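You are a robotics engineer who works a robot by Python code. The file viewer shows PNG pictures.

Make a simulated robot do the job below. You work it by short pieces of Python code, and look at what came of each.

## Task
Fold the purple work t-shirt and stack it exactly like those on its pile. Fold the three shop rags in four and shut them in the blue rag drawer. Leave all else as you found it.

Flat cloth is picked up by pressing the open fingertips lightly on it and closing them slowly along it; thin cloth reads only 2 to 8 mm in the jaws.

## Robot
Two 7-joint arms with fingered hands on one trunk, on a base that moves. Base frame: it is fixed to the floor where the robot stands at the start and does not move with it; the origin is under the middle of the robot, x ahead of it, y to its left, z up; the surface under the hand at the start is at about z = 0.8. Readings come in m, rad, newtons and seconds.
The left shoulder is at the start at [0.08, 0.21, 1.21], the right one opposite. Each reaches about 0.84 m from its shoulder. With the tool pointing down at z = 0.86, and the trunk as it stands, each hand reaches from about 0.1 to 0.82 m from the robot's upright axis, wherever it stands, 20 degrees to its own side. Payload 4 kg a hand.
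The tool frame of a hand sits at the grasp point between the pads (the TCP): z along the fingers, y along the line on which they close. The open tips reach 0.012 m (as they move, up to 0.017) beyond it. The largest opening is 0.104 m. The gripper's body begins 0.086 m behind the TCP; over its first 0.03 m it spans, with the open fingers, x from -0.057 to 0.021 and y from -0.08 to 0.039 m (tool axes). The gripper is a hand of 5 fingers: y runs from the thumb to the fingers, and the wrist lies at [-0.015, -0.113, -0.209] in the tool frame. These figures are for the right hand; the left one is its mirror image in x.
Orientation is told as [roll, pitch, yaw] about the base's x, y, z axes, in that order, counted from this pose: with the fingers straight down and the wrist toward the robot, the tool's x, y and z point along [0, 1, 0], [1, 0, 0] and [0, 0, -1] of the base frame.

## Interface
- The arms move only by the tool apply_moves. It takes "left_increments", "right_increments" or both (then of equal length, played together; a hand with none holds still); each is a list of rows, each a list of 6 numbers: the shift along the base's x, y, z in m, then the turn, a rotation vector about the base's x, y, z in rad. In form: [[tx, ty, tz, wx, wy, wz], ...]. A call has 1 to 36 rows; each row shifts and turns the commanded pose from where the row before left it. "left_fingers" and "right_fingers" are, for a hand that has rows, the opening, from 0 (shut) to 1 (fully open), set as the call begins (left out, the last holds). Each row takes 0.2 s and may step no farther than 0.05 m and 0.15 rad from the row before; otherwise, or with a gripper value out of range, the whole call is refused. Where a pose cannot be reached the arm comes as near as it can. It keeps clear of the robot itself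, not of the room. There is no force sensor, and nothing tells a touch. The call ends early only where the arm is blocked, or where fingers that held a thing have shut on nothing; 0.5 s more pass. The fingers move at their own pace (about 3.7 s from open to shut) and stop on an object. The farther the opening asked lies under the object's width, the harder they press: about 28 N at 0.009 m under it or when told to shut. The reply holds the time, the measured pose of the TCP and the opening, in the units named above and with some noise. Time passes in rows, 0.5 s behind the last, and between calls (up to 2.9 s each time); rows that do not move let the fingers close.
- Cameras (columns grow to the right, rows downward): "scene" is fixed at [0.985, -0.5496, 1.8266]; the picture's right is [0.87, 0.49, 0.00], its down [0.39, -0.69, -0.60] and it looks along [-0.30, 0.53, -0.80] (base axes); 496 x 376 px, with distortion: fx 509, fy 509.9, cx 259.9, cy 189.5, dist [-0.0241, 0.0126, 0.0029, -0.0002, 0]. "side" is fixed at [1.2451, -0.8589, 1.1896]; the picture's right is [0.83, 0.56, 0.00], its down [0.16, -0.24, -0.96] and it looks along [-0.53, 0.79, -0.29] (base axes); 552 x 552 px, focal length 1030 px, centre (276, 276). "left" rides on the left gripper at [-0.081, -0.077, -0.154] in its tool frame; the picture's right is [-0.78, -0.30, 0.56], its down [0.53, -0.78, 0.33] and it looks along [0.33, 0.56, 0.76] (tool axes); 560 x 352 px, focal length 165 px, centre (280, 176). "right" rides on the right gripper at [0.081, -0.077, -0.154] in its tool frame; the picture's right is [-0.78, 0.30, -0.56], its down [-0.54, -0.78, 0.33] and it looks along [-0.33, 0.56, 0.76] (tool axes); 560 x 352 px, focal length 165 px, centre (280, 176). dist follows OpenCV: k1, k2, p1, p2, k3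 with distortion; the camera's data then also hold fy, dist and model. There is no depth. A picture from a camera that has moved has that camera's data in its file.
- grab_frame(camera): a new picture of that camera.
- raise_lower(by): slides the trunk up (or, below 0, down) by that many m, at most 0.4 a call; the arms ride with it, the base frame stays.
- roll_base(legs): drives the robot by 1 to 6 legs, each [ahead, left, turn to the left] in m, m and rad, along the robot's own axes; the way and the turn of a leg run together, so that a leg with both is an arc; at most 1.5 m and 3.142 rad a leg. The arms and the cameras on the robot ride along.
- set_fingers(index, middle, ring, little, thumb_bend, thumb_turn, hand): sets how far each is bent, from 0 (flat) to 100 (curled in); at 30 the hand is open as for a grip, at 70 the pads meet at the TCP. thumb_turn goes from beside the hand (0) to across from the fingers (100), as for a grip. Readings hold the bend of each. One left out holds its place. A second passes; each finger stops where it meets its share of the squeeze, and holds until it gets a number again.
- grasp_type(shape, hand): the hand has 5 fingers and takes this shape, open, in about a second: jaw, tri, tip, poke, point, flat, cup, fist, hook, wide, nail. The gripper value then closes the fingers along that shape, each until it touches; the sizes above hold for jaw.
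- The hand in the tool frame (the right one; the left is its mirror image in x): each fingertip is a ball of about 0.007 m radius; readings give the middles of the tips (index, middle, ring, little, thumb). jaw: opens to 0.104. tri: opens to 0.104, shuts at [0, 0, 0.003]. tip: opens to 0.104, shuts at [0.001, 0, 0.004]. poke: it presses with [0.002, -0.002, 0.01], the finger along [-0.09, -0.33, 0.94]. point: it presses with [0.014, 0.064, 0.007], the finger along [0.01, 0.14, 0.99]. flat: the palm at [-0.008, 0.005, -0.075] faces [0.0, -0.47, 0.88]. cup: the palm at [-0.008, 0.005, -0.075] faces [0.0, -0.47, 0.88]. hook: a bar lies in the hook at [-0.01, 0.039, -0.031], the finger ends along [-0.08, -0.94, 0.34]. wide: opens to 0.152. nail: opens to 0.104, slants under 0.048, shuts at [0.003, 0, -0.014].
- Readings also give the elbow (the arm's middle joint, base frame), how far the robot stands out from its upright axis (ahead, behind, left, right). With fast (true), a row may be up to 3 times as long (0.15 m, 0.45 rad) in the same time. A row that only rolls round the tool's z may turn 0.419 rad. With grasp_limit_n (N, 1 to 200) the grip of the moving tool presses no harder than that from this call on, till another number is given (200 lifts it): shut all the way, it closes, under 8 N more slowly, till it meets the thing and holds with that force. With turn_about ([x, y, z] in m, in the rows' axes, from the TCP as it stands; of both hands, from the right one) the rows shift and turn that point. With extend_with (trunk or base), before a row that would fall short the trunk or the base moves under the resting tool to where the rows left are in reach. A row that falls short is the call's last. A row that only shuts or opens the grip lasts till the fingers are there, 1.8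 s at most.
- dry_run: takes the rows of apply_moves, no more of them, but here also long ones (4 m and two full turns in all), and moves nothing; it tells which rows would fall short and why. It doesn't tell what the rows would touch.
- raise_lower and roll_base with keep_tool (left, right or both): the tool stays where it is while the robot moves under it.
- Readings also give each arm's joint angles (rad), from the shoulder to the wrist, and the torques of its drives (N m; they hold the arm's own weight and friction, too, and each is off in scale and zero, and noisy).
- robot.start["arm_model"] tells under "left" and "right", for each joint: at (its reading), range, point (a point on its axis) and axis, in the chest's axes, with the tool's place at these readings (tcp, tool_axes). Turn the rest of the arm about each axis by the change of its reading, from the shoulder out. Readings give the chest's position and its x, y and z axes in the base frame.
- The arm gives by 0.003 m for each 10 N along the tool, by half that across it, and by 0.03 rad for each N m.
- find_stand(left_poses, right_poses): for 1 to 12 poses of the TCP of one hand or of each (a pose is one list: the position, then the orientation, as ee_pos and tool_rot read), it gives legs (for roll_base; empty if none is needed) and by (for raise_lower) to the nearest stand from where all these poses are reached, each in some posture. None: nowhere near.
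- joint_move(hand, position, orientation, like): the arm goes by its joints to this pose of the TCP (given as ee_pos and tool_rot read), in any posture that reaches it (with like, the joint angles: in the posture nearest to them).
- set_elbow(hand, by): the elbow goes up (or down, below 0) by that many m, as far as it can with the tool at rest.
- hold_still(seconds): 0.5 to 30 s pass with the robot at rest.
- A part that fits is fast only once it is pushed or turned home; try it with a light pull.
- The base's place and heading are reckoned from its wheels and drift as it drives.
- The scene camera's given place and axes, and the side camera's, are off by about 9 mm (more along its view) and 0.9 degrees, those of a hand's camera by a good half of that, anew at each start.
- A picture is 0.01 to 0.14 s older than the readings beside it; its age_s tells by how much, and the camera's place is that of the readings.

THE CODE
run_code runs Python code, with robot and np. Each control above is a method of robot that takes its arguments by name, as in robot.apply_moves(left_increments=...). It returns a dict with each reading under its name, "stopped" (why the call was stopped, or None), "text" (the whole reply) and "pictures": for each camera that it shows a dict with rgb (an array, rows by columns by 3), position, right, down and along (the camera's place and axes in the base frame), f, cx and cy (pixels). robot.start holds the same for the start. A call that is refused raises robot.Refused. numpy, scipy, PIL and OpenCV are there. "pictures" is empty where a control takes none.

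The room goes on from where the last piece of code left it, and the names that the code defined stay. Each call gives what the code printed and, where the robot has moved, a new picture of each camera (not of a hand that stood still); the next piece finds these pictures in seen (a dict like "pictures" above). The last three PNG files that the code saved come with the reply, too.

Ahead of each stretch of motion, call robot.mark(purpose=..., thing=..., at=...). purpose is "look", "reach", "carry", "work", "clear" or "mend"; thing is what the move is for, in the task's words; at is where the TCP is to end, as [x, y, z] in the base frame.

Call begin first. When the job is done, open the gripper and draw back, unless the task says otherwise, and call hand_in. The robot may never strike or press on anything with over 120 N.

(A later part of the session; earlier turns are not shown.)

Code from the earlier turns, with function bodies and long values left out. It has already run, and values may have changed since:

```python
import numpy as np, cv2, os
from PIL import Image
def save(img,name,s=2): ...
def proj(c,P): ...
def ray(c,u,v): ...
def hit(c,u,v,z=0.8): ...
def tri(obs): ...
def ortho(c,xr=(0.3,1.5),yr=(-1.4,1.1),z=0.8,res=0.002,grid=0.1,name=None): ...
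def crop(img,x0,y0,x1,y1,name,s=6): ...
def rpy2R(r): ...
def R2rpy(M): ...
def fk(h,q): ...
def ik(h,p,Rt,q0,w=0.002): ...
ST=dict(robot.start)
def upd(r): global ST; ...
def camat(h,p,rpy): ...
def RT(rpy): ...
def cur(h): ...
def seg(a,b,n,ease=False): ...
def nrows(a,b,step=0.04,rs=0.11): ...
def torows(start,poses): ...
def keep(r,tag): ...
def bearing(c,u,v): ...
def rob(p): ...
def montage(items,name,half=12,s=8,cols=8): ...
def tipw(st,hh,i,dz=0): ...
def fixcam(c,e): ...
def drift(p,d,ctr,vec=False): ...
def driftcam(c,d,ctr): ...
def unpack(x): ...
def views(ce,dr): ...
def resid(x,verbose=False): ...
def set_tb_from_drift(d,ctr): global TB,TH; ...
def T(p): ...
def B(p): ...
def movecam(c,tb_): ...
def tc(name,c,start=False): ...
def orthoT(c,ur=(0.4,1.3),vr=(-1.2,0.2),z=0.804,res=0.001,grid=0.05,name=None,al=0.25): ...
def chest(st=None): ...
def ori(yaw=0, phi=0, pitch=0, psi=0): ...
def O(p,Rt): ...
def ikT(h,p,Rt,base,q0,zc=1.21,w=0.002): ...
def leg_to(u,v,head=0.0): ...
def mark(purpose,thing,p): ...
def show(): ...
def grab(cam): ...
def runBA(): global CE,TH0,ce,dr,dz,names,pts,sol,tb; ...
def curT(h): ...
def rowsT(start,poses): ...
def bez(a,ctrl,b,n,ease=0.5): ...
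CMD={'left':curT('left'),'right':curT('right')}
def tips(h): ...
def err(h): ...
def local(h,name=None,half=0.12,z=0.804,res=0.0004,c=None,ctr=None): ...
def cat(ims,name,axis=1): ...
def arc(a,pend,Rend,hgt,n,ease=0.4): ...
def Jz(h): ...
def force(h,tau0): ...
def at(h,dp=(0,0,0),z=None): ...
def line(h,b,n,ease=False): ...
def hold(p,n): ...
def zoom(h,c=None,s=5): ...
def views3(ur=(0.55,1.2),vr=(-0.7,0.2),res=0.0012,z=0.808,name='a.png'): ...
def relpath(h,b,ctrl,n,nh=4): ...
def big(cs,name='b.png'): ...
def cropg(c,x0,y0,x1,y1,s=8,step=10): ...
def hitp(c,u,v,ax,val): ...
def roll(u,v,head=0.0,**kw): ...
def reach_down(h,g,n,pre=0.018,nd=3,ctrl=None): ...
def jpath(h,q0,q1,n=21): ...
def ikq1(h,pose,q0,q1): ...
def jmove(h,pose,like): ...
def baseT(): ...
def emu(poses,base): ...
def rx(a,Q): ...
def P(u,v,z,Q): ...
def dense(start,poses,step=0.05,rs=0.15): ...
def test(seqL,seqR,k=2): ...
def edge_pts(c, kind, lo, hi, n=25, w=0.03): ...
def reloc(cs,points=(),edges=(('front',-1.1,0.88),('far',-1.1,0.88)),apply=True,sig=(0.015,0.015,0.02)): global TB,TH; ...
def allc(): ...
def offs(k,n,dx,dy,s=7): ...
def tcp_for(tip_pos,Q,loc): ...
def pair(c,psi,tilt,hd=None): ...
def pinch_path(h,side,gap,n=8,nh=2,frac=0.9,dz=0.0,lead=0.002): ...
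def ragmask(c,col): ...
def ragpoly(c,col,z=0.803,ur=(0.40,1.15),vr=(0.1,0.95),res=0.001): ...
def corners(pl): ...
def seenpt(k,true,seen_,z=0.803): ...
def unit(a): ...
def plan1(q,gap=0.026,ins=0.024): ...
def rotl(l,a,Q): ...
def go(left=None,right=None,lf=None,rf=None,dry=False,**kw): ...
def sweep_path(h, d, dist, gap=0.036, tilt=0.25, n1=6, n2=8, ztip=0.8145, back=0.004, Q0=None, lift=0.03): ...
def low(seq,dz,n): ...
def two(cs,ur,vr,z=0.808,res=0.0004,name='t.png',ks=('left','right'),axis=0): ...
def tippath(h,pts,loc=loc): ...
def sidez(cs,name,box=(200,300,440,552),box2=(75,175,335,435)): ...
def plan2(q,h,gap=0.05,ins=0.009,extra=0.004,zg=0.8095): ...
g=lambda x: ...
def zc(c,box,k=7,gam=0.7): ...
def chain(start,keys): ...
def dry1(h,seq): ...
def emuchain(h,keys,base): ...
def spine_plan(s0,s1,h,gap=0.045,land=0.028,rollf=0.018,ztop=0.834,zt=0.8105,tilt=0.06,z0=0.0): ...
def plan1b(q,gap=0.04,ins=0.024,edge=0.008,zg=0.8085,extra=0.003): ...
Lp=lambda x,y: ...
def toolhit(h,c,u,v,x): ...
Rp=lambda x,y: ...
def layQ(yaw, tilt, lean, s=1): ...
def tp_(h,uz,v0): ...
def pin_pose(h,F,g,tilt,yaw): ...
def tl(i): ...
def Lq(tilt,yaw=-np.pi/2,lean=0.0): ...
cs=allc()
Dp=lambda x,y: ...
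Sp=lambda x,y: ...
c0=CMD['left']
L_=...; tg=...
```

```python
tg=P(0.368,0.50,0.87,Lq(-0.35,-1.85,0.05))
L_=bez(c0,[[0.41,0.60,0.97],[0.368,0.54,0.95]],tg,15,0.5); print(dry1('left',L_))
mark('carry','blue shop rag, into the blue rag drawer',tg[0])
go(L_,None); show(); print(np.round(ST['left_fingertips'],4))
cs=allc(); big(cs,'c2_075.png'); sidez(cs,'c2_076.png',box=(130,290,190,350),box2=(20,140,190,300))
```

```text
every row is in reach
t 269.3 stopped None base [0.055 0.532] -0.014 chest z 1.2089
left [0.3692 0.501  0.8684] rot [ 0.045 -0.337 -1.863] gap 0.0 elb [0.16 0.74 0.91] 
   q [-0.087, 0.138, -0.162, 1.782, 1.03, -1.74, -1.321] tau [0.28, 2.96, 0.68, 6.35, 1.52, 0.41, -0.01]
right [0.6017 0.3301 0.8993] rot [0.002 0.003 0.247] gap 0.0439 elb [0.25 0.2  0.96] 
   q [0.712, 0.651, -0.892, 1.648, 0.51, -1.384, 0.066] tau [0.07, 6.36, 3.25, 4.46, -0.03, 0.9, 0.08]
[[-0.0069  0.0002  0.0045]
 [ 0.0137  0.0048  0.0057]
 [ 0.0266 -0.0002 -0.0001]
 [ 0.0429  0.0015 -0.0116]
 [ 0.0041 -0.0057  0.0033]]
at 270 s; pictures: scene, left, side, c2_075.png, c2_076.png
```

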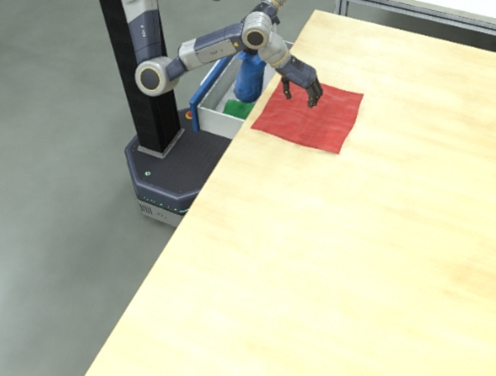

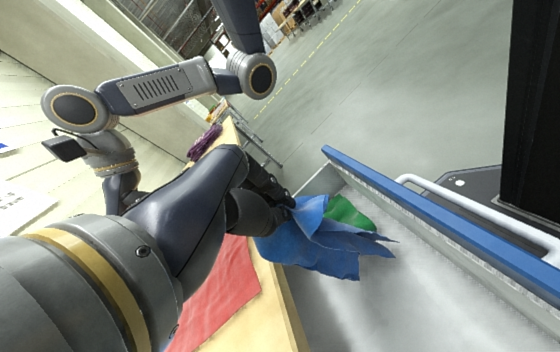

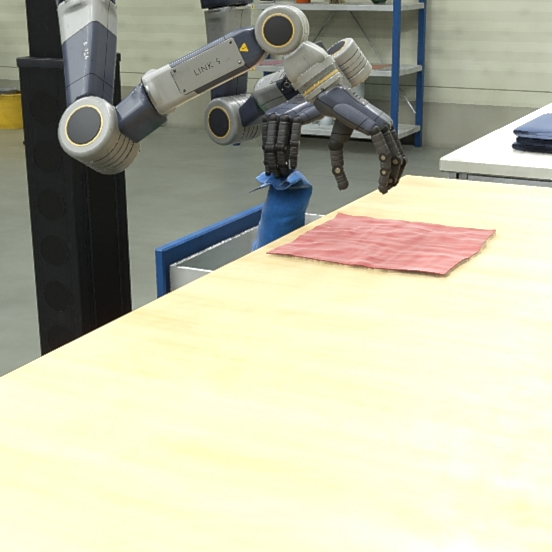

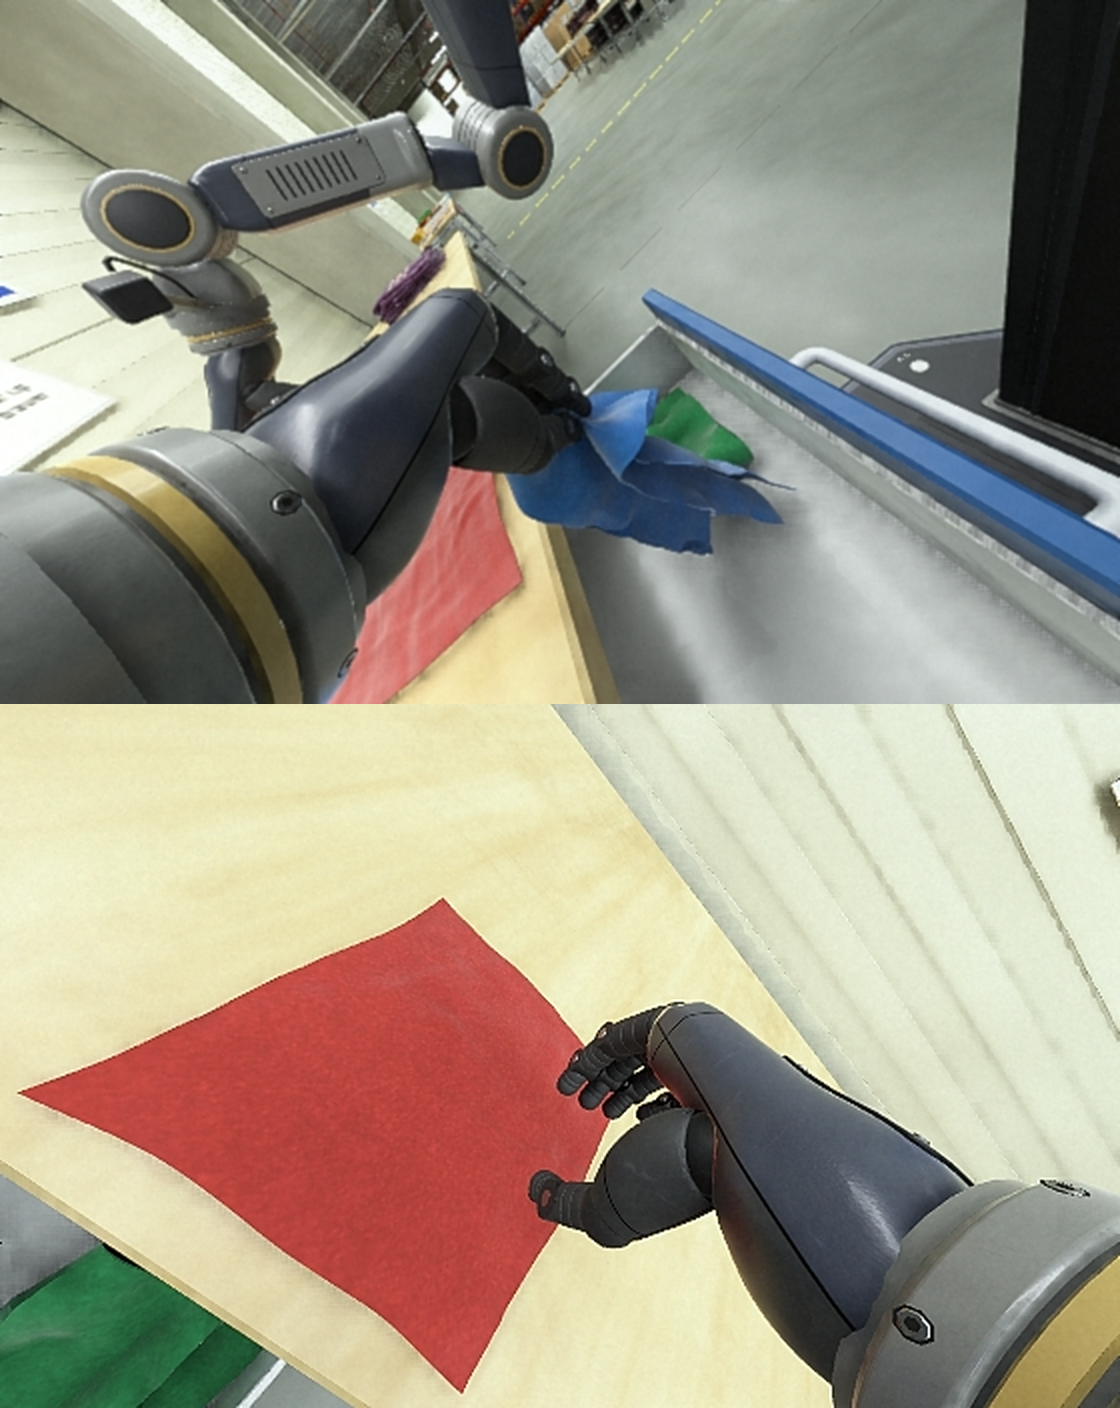

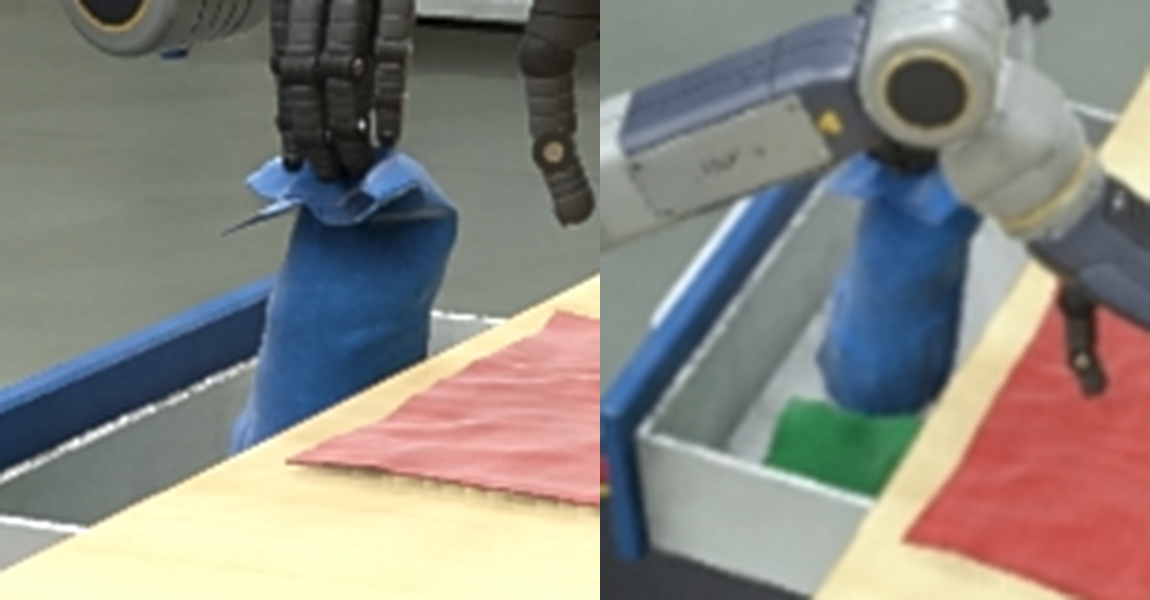

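```python
cat([zc(cs['left'],(180,300,245,415),7),zc(cs['scene'],(45,115,225,280),12)],'c2_077.png')
print(cs['left']['position'])
```

```text
[0.32136868 0.63973222 0.98853005]
at 270 s; pictures: c2_077.png
```

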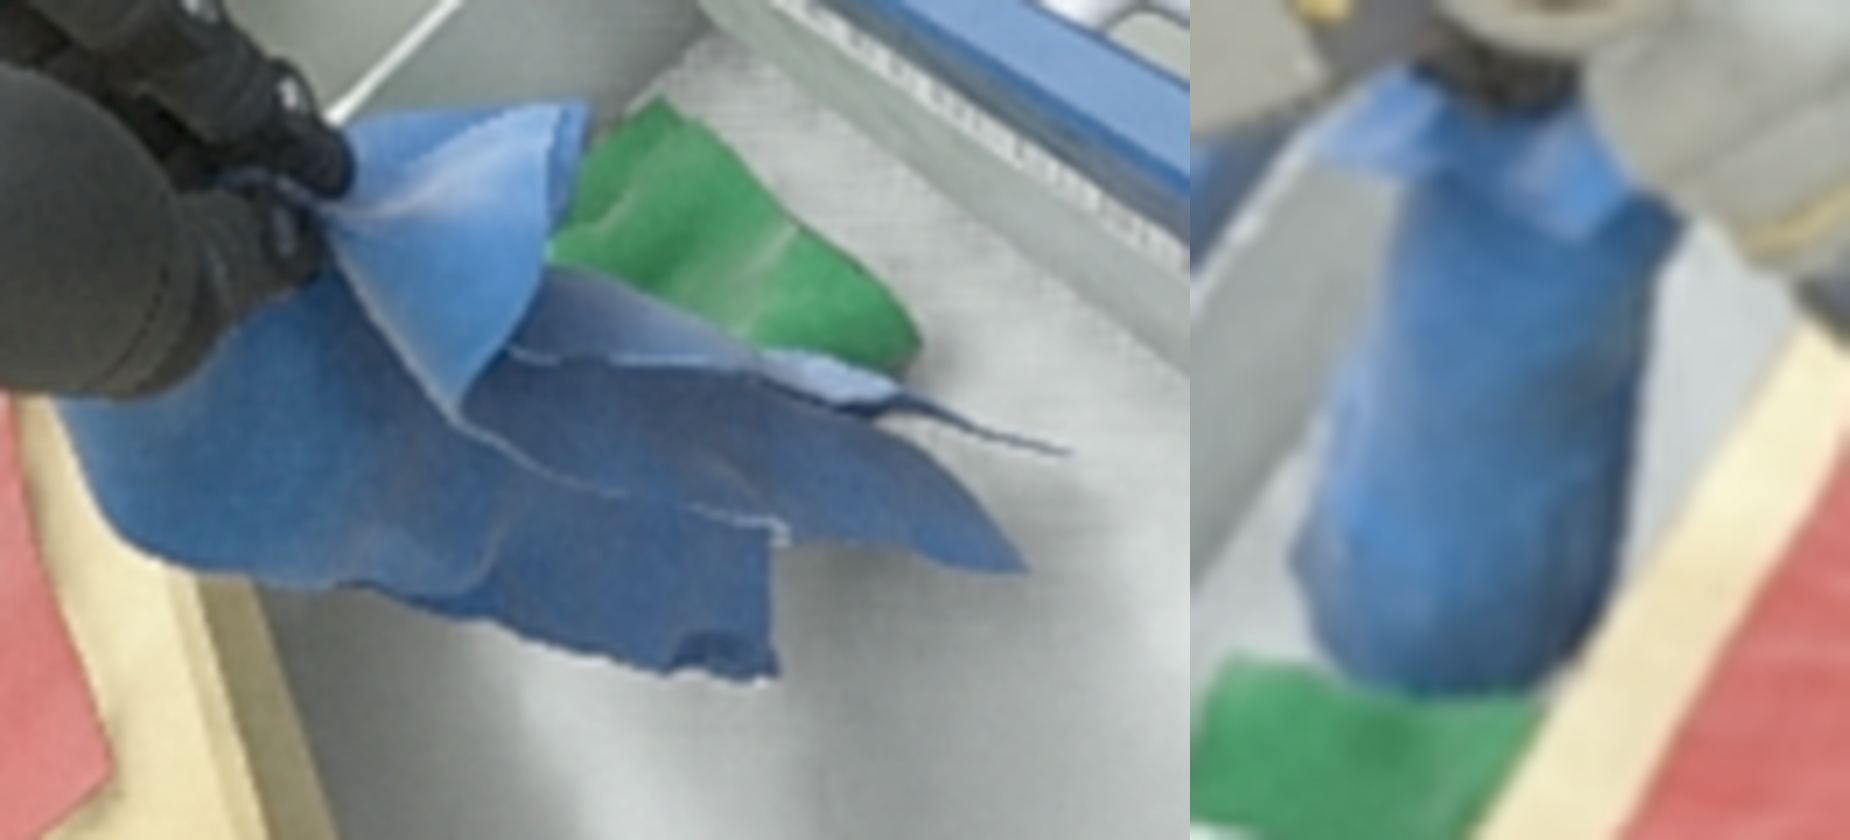

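```python
Lp=lambda x,y:(cs['left'],245+x/7,180+y/7); Sp=lambda x,y:(cs['scene'],225+(x-1190)/12,45+y/12)
for p in ((1028,572),(1072,452),(778,675),(775,530),(900,400)): print(p,[hit(*Lp(*p),z).round(3) for z in(0.67,0.68,0.70)])
for p in ((1288,565),(1450,698),(1590,640)): print(p,[hit(*Sp(*p),z).round(3) for z in(0.67,0.68,0.70)])
print(tri([Lp(1072,452),Sp(1288,565)]))
```

```text
(1028, 572) [array([0.329, 0.536, 0.67 ]), array([0.329, 0.539, 0.68 ]), array([0.329, 0.546, 0.7  ])]
(1072, 452) [array([0.303, 0.524, 0.67 ]), array([0.304, 0.528, 0.68 ]), array([0.305, 0.535, 0.7  ])]
(778, 675) [array([0.389, 0.52 , 0.67 ]), array([0.387, 0.524, 0.68 ]), array([0.382, 0.531, 0.7  ])]
(775, 530) [array([0.367, 0.496, 0.67 ]), array([0.366, 0.5  , 0.68 ]), array([0.363, 0.509, 0.7  ])]
(900, 400) [array([0.322, 0.492, 0.67 ]), array([0.322, 0.497, 0.68 ]), array([0.322, 0.506, 0.7  ])]
(1288, 565) [array([0.303, 0.507, 0.67 ]), array([0.309, 0.497, 0.68 ]), array([0.319, 0.477, 0.7  ])]
(1450, 698) [array([0.368, 0.474, 0.67 ]), array([0.373, 0.465, 0.68 ]), array([0.382, 0.445, 0.7  ])]
(1590, 640) [array([0.395, 0.511, 0.67 ]), array([0.399, 0.501, 0.68 ]), array([0.408, 0.481, 0.7  ])]
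(array([0.30003365, 0.5187284 , 0.65832672]), [array([ 0.6, -1.5]), array([0.8, 0.1])])
at 270 s; pictures: none, as the robot has not moved
```

```python
c0=CMD['left']
A_=P(0.372,0.70,0.866,Lq(-0.12,-1.85,0.05))
L_=bez(c0,[[0.37,0.60,0.882]],A_,9,0.6)
L_+=[P(0.372,v,z,Lq(t,-1.85,0.06)) for v,z,t in((0.702,0.853,-0.08),(0.694,0.838,-0.05),(0.678,0.82,-0.05),(0.658,0.80,-0.08),(0.64,0.777,-0.12),(0.628,0.754,-0.17),(0.622,0.735,-0.22))]
fin=[P(u,v,z,Lq(t,-1.82,0.08)) for u,v,z,t in((0.368,0.63,0.715,-0.28),(0.362,0.655,0.70,-0.33),(0.358,0.68,0.682,-0.35),(0.356,0.69,0.668,-0.35))]
print(dry1('left',L_),dry1('left',L_+fin))
mark('work','blue shop rag: lay its free half on the floor of the drawer',L_[-1][0])
go(L_,None); show(); print(np.round(ST['left_fingertips'],4))
cs=allc(); cat([zc(cs['left'],(130,352,190,490),3),orthoT(cs['left'],(0.26,0.47),(0.56,0.78),z=0.646,res=0.000315,grid=0.02)],'c2_078.png'); Image.fromarray(zc(cs['scene'],(20,140,190,300),6)).save('c2_079.png')
```

```text
every row is in reach every row is in reach
t 275.6 stopped None base [0.055 0.532] -0.014 chest z 1.2089
left [0.3741 0.6233 0.7338] rot [ 0.056 -0.206 -1.862] gap 0.0 elb [0.12 0.83 0.92] 
   q [1.492, 0.276, -1.67, 1.518, 1.127, -1.56, -1.742] tau [0.42, 0.89, 1.69, 6.74, 1.37, -0.18, 0.05]
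right [0.6017 0.3305 0.8994] rot [0.002 0.003 0.247] gap 0.0439 elb [0.25 0.2  0.96] 
   q [0.712, 0.651, -0.892, 1.648, 0.51, -1.384, 0.066] tau [0.07, 6.24, 3.18, 4.42, -0.04, 0.89, 0.08]
[[-0.0074  0.0017  0.0035]
 [ 0.0137  0.0048  0.0057]
 [ 0.0266 -0.0002 -0.0001]
 [ 0.0429  0.0015 -0.0116]
 [ 0.0041 -0.0057  0.0033]]
at 276 s; pictures: scene, left, side, c2_078.png, c2_079.png
```

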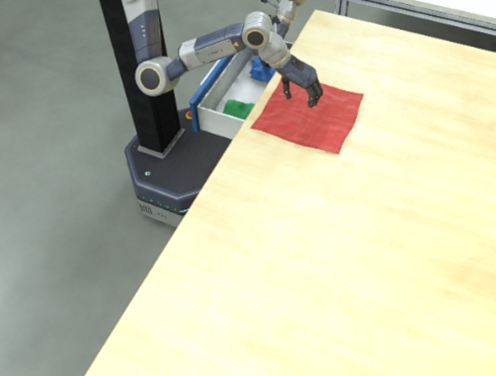

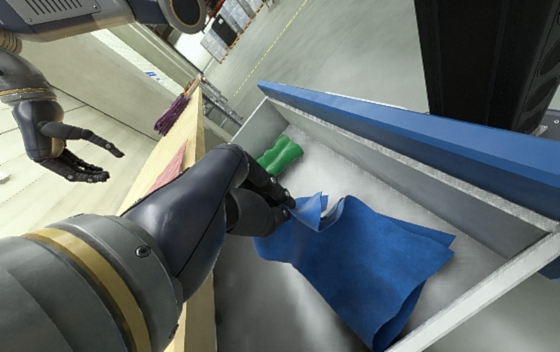

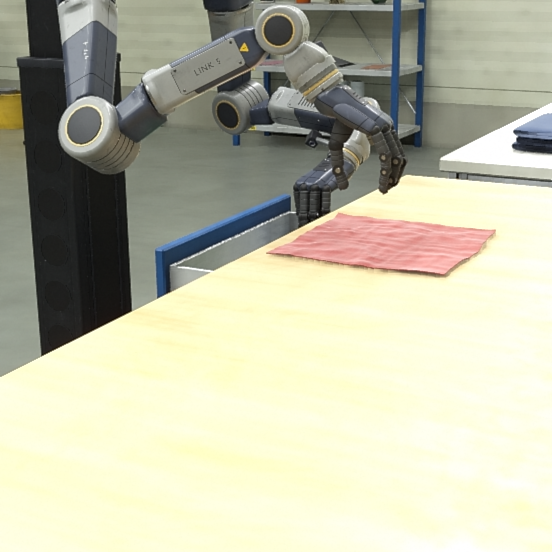

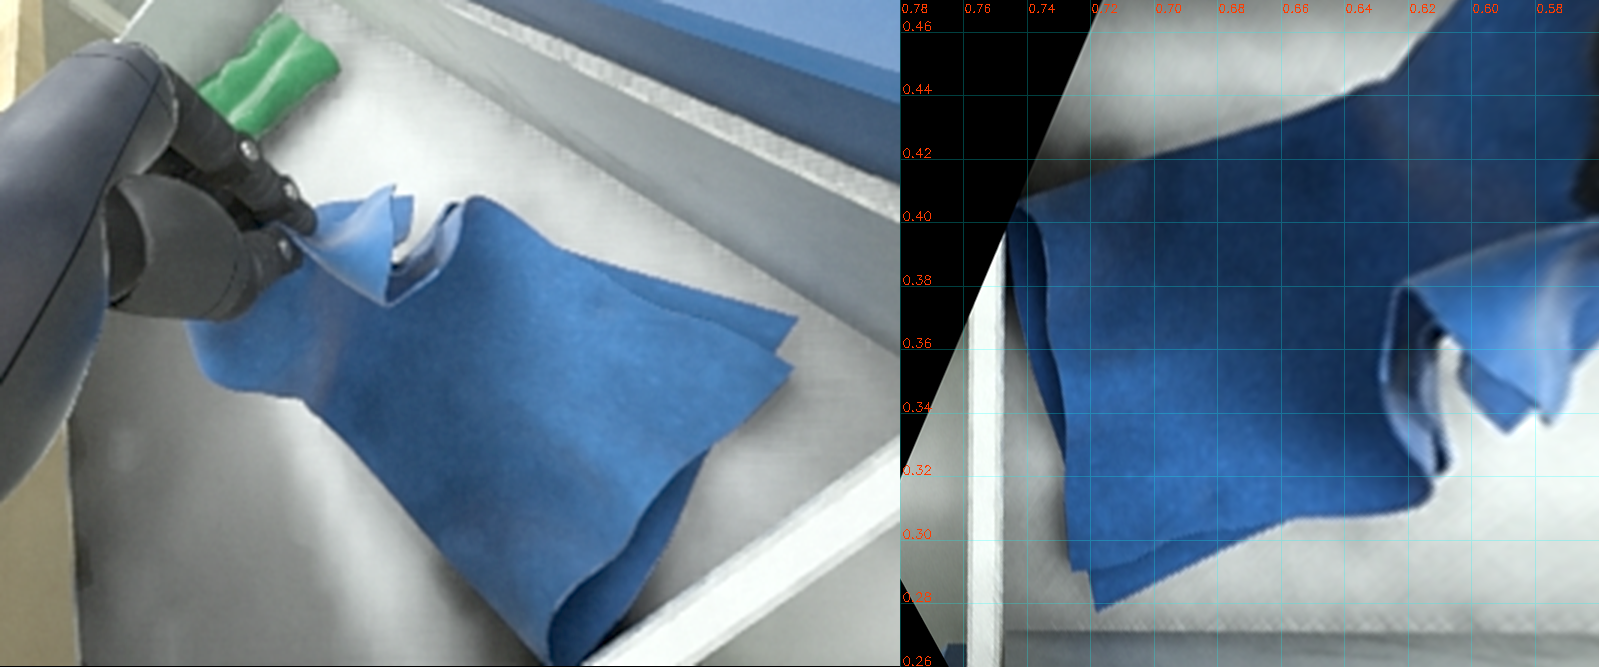

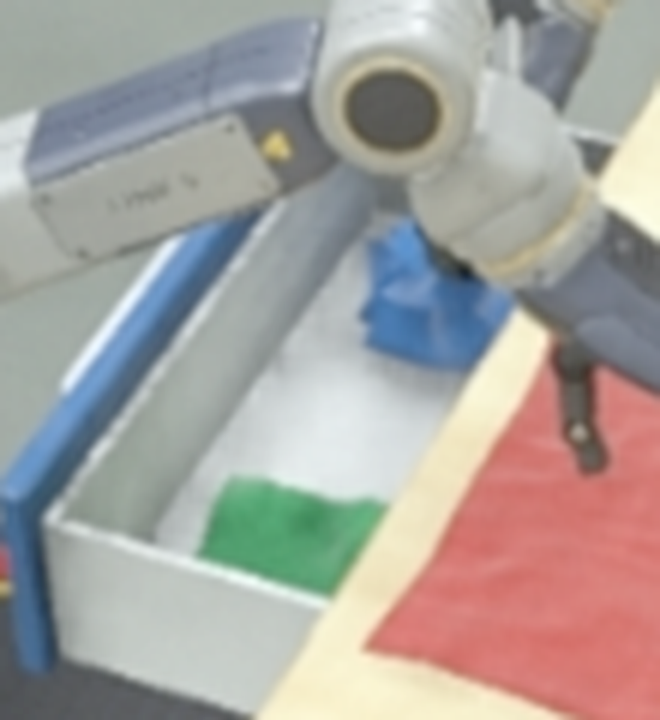

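```python
fin=[P(u,v,z,Lq(t,y,0.06)) for u,v,z,t,y in((0.373,0.626,0.722,-0.26,-1.81),(0.371,0.636,0.712,-0.30,-1.74),(0.367,0.65,0.703,-0.33,-1.67),(0.363,0.665,0.693,-0.35,-1.60),(0.360,0.677,0.682,-0.35,-1.55),(0.358,0.683,0.673,-0.35,-1.52),(0.358,0.684,0.669,-0.35,-1.52))]
print(dry1('left',fin))
# clearance of thumb side of the hand to the left rim
for p,Q in fin[-3:]: print([(p+Q@np.array(x)).round(3).tolist() for x in((0,-0.052,-0.07),(0,-0.08,-0.086),(0,-0.08,-0.116),(-0.081,-0.077,-0.154),(0.057,-0.08,-0.116))])
```

```text
every row is in reach
[[0.356, 0.75, 0.73], [0.355, 0.782, 0.735], [0.353, 0.792, 0.763], [0.269, 0.8, 0.795], [0.41, 0.793, 0.767]]
[[0.351, 0.756, 0.721], [0.349, 0.788, 0.726], [0.347, 0.798, 0.754], [0.264, 0.804, 0.786], [0.404, 0.801, 0.757]]
[[0.351, 0.757, 0.717], [0.349, 0.789, 0.722], [0.347, 0.799, 0.75], [0.264, 0.805, 0.782], [0.404, 0.802, 0.753]]
at 276 s; pictures: scene, side
```

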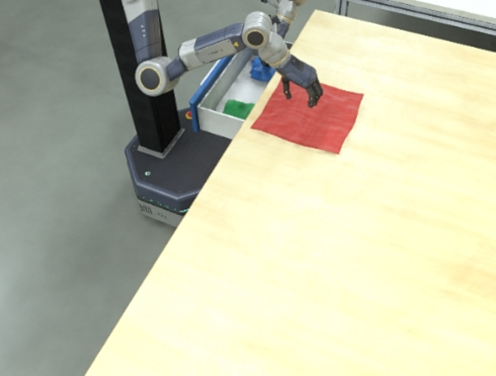

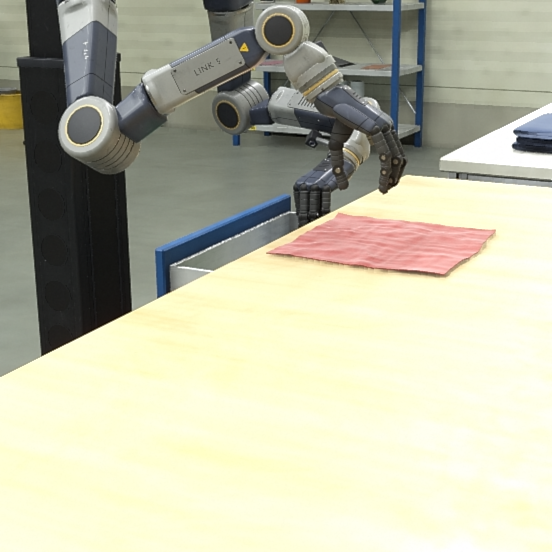

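```python
fin=[P(u,v,z,Lq(t,y,0.04)) for u,v,z,t,y in((0.373,0.626,0.724,-0.22,-1.83),(0.371,0.635,0.715,-0.22,-1.78),(0.368,0.647,0.707,-0.20,-1.72),(0.365,0.659,0.699,-0.17,-1.66),(0.363,0.667,0.692,-0.13,-1.62))]
print(dry1('left',fin))
mark('work','blue shop rag: second fold',[0.358,0.684,0.669])
go(fin,None); show(); print(np.round(ST['left_fingertips'],4))
cs=allc(); cat([zc(cs['left'],(130,352,190,490),3,0.6),orthoT(cs['left'],(0.26,0.47),(0.56,0.78),z=0.646,res=0.000315,grid=0.02)],'c2_080.png'); Image.fromarray(zc(cs['scene'],(20,140,190,300),6)).save('c2_081.png')
```

```text
every row is in reach
t 277.4 stopped None base [0.055 0.532] -0.014 chest z 1.2091
left [0.3647 0.6685 0.6912] rot [ 0.035 -0.133 -1.628] gap 0.0 elb [0.09 0.87 0.94] 
   q [1.798, 0.438, -2.035, 1.506, 1.211, -1.274, -1.681] tau [0.21, 0.7, 2.73, 6.05, 1.31, -0.17, -0.04]
right [0.6015 0.3306 0.8994] rot [0.002 0.003 0.247] gap 0.0439 elb [0.25 0.2  0.96] 
   q [0.712, 0.651, -0.892, 1.646, 0.51, -1.382, 0.065] tau [0.12, 6.33, 3.25, 4.55, -0.04, 0.89, 0.08]
[[-0.0074  0.0017  0.0035]
 [ 0.0137  0.0048  0.0057]
 [ 0.0266 -0.0002 -0.0001]
 [ 0.0429  0.0015 -0.0116]
 [ 0.0041 -0.0057  0.0033]]
at 277 s; pictures: scene, left, side, c2_080.png, c2_081.png
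```

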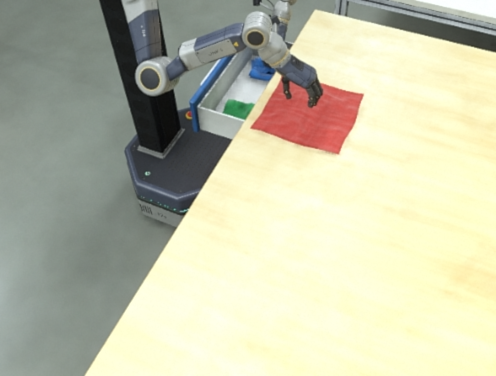

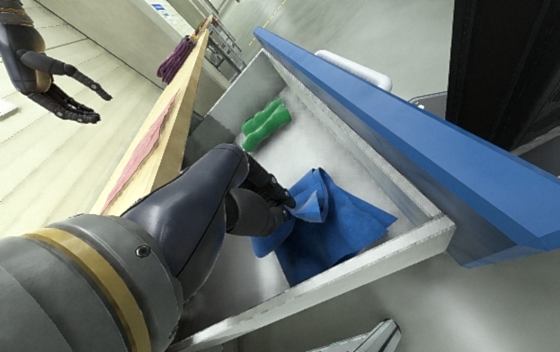

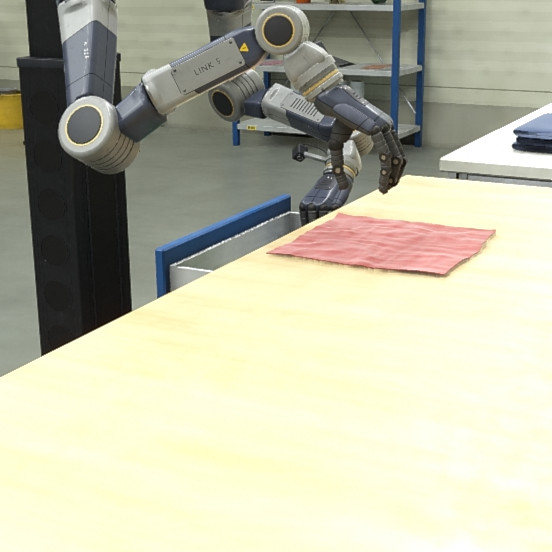

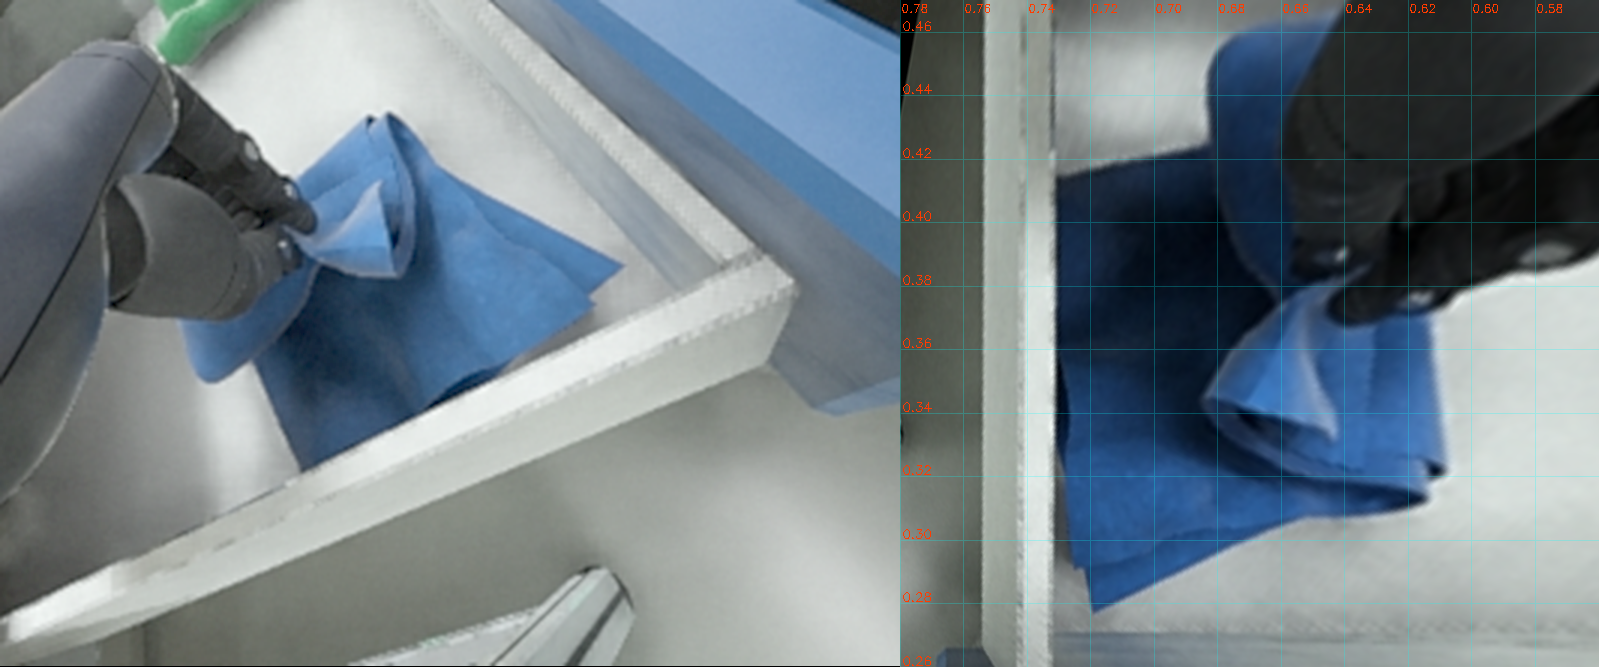

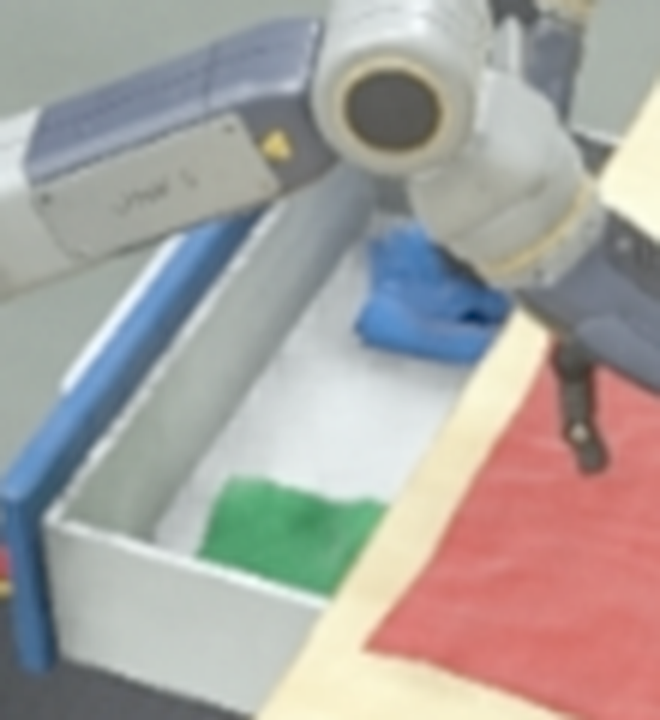

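```python
Sp=lambda x,y:(cs['scene'],190+x/6,20+y/6); Lp=lambda x,y:(cs['left'],190+x/3,130+y/3)
for p in ((357,328),(365,345),(420,356),(470,363)): print(p,[hit(*Sp(*p),z).round(3) for z in(0.645,0.655,0.665)])
for p in ((388,113),(370,117),(432,165),(400,277),(210,382),(182,322),(258,375),(303,470)): print(p,[hit(*Lp(*p),z).round(3) for z in(0.645,0.66,0.675,0.69)])
print(tips('left').round(3))
cat([zc(cs['scene'],(50,90,240,285),18,0.7),zc(cs['left'],(155,275,240,360),6,0.55)],'c2_082.png')
```

```text
(357, 328) [array([0.305, 0.638, 0.645]), array([0.31 , 0.627, 0.655]), array([0.315, 0.616, 0.665])]
(365, 345) [array([0.316, 0.626, 0.645]), array([0.321, 0.615, 0.655]), array([0.326, 0.604, 0.665])]
(420, 356) [array([0.35 , 0.629, 0.645]), array([0.354, 0.618, 0.655]), array([0.359, 0.607, 0.665])]
(470, 363) [array([0.379, 0.634, 0.645]), array([0.384, 0.624, 0.655]), array([0.388, 0.613, 0.665])]
(388, 113) [array([0.313, 0.614, 0.645]), array([0.311, 0.626, 0.66 ]), array([0.309, 0.638, 0.675]), array([0.306, 0.65 , 0.69 ])]
(370, 117) [array([0.321, 0.609, 0.645]), array([0.318, 0.621, 0.66 ]), array([0.316, 0.634, 0.675]), array([0.313, 0.646, 0.69 ])]
(432, 165) [array([0.309, 0.651, 0.645]), array([0.307, 0.66 , 0.66 ]), array([0.305, 0.669, 0.675]), array([0.304, 0.678, 0.69 ])]
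(400, 277) [array([0.344, 0.685, 0.645]), array([0.34 , 0.691, 0.66 ]), array([0.335, 0.698, 0.675]), array([0.33 , 0.704, 0.69 ])]
(210, 382) [array([0.452, 0.68 , 0.645]), array([0.439, 0.687, 0.66 ]), array([0.426, 0.694, 0.675]), array([0.413, 0.701, 0.69 ])]
(182, 322) [array([0.464, 0.644, 0.645]), array([0.45 , 0.654, 0.66 ]), array([0.436, 0.663, 0.675]), array([0.422, 0.673, 0.69 ])]
(258, 375) [array([0.424, 0.689, 0.645]), array([0.413, 0.695, 0.66 ]), array([0.402, 0.701, 0.675]), array([0.391, 0.707, 0.69 ])]
(303, 470) [array([0.414, 0.73 , 0.645]), array([0.404, 0.733, 0.66 ]), array([0.394, 0.736, 0.675]), array([0.383, 0.738, 0.69 ])]
[[0.357 0.667 0.688]
 [0.378 0.662 0.687]
 [0.391 0.667 0.692]
 [0.407 0.666 0.704]
 [0.369 0.673 0.687]]
at 277 s; pictures: c2_082.png
```

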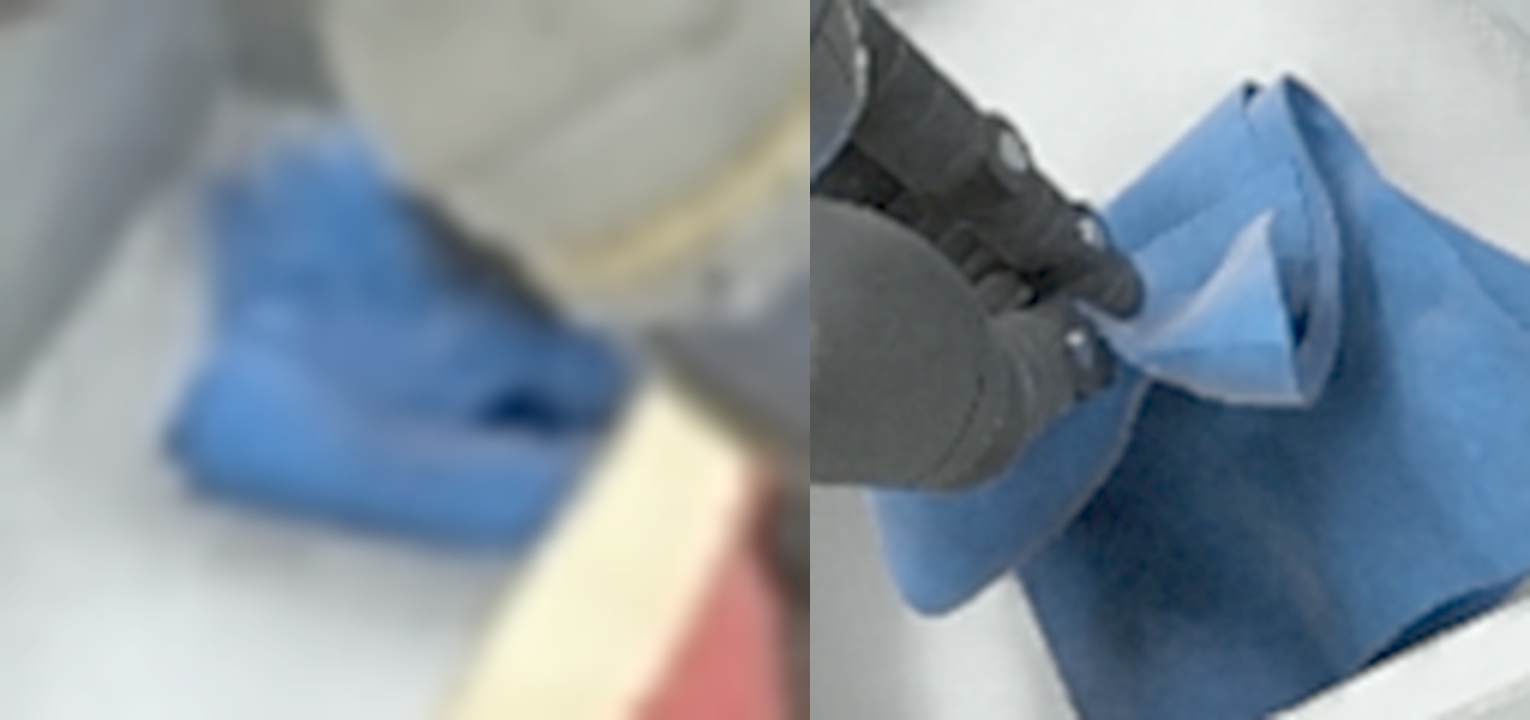

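```python
dn=[P(0.358,0.671,0.682,Lq(-0.07,-1.56,0.03)),P(0.354,0.673,0.673,Lq(-0.02,-1.50,0.02)),P(0.353,0.673,0.669,Lq(0.0,-1.48,0.02))]
def fpose(F,g,Q): return (np.array(F,float)-Q@np.array([0,g/2+0.007,0.004]),Q)
op=[fpose((0.354,v,z),g,Lq(t,-1.48,0.02)) for v,z,g,t in((0.664,0.665,0.004,0.05),(0.662,0.665,0.010,0.11),(0.661,0.665,0.016,0.17),(0.661,0.664,0.022,0.23),(0.663,0.664,0.028,0.29),(0.668,0.664,0.030,0.33))]
sw=[fpose((0.353-0.1*(v-0.668),v,z),0.03,Lq(t,-1.48,0.02)) for v,z,t in((0.678,0.664,0.37),(0.688,0.663,0.41),(0.695,0.662,0.45))]
print(dry1('left',dn),dry1('left',dn+op+sw))
for p,Q in (op[-1],sw[-1]): print([(p+Q@np.array(x)).round(3).tolist() for x in((0,-0.029,0.003),(0,-0.052,-0.07),(0,-0.08,-0.086))])
```

```text
every row is in reach every row is in reach
[[0.349, 0.716, 0.681], [0.348, 0.714, 0.758], [0.346, 0.735, 0.782]]
[[0.346, 0.74, 0.685], [0.345, 0.729, 0.761], [0.343, 0.747, 0.787]]
at 277 s; pictures: scene, side
```

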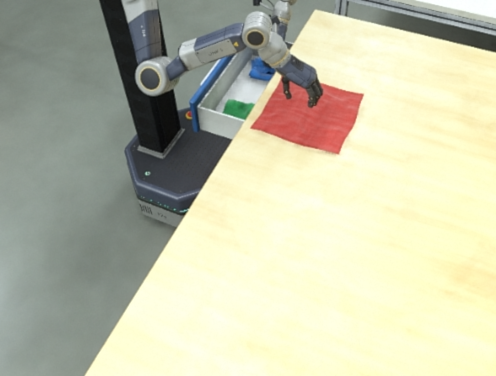

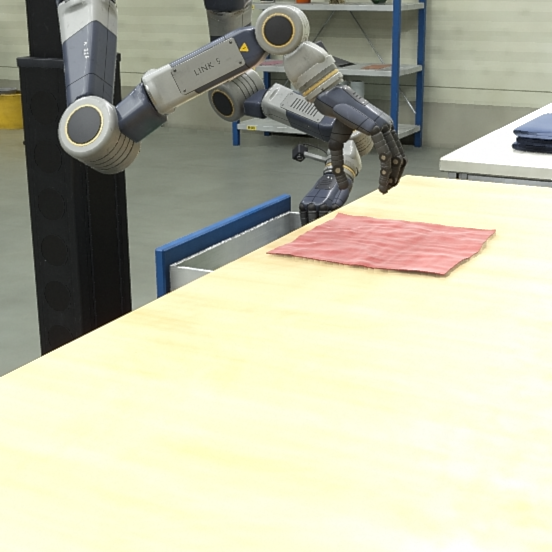

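```python
go(dn,None)
mark('work','blue shop rag: stroke the end flat',sw[-1][0])
go(op+sw[:1],None,lf=0.03/0.104); show(); print(tips('left').round(3))
cs=allc(); cat([zc(cs['left'],(130,352,190,490),3,0.55),orthoT(cs['left'],(0.26,0.47),(0.56,0.78),z=0.655,res=0.000315,grid=0.02)],'c2_083.png'); Image.fromarray(zc(cs['scene'],(50,90,240,285),18,0.7)).save('c2_084.png')
```

```text
t 280.3 stopped None base [0.055 0.532] -0.014 chest z 1.209
left [0.3519 0.6982 0.675 ] rot [ 0.023  0.367 -1.476] gap 0.03 elb [0.14 0.93 0.97] 
   q [1.494, 0.614, -2.211, 1.681, 0.702, -1.107, -0.866] tau [0.27, 2.43, 3.32, 5.86, 0.53, 0.36, -0.11]
right [0.6015 0.3307 0.8995] rot [0.002 0.003 0.247] gap 0.0439 elb [0.25 0.2  0.96] 
   q [0.712, 0.651, -0.892, 1.646, 0.51, -1.384, 0.065] tau [0.08, 6.43, 3.27, 4.35, -0.03, 0.92, 0.08]
[[0.348 0.678 0.663]
 [0.364 0.68  0.663]
 [0.381 0.68  0.667]
 [0.396 0.675 0.679]
 [0.349 0.72  0.681]]
at 280 s; pictures: scene, left, side, c2_083.png, c2_084.png
```

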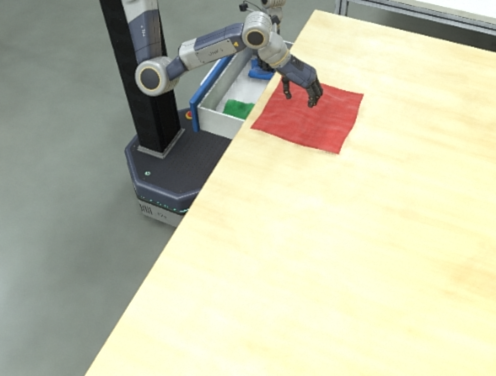

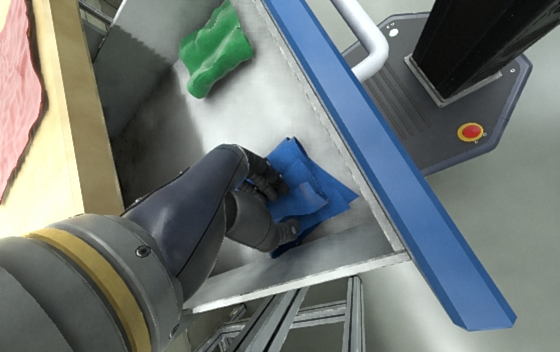

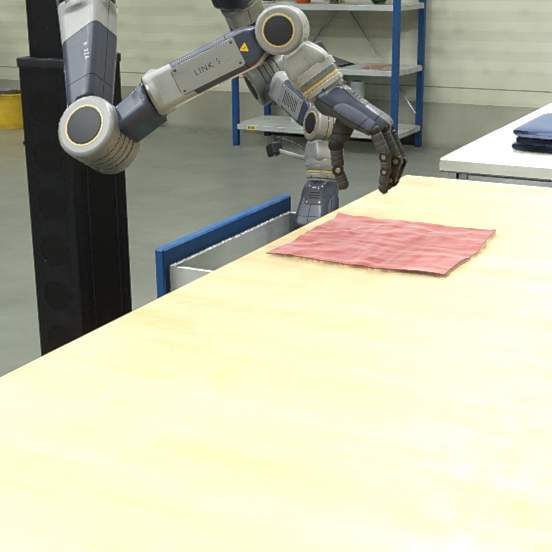

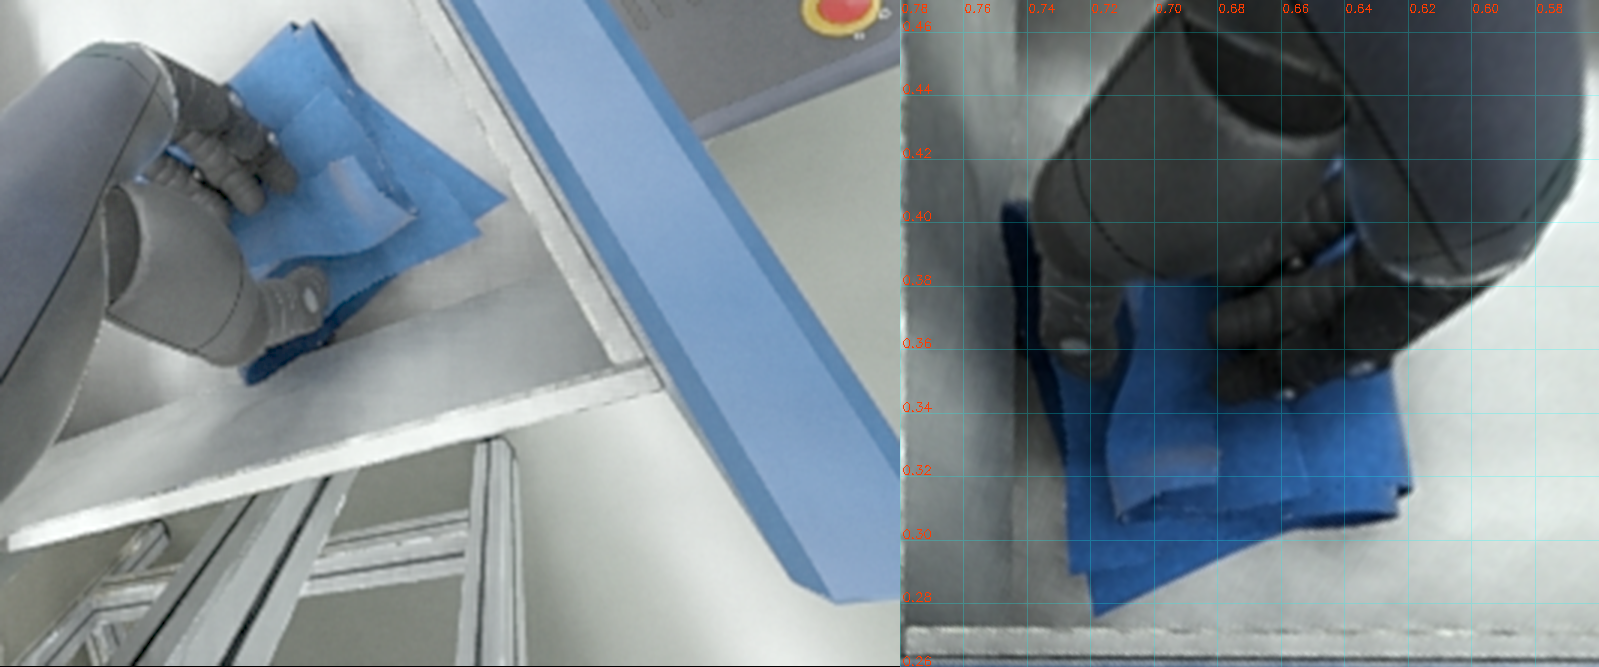

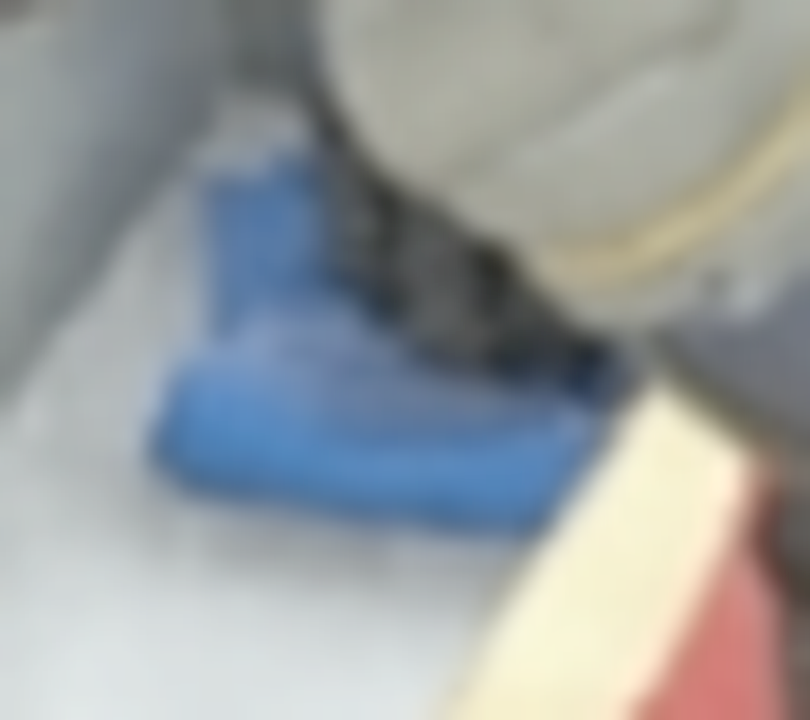

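```python
L_=[fpose((0.354,v,z),0.03,Lq(t,-1.48,0.02)) for v,z,t in((0.677,0.675,0.37),(0.668,0.688,0.35),(0.652,0.694,0.32),(0.64,0.692,0.30))]
print(dry1('left',L_))
go(L_,None); print(tips('left').round(3))
cs=allc(); cat([zc(cs['left'],(150,310,210,390),5,0.55),orthoT(cs['left'],(0.26,0.46),(0.58,0.78),z=0.655,res=0.00025,grid=0.02)],'c2_085.png'); Image.fromarray(zc(cs['scene'],(50,90,240,285),18,0.7)).save('c2_086.png')
```

```text
every row is in reach
[[0.349 0.639 0.692]
 [0.366 0.641 0.691]
 [0.382 0.642 0.695]
 [0.397 0.638 0.707]
 [0.35  0.683 0.706]]
at 282 s; pictures: scene, left, side, c2_085.png, c2_086.png
```

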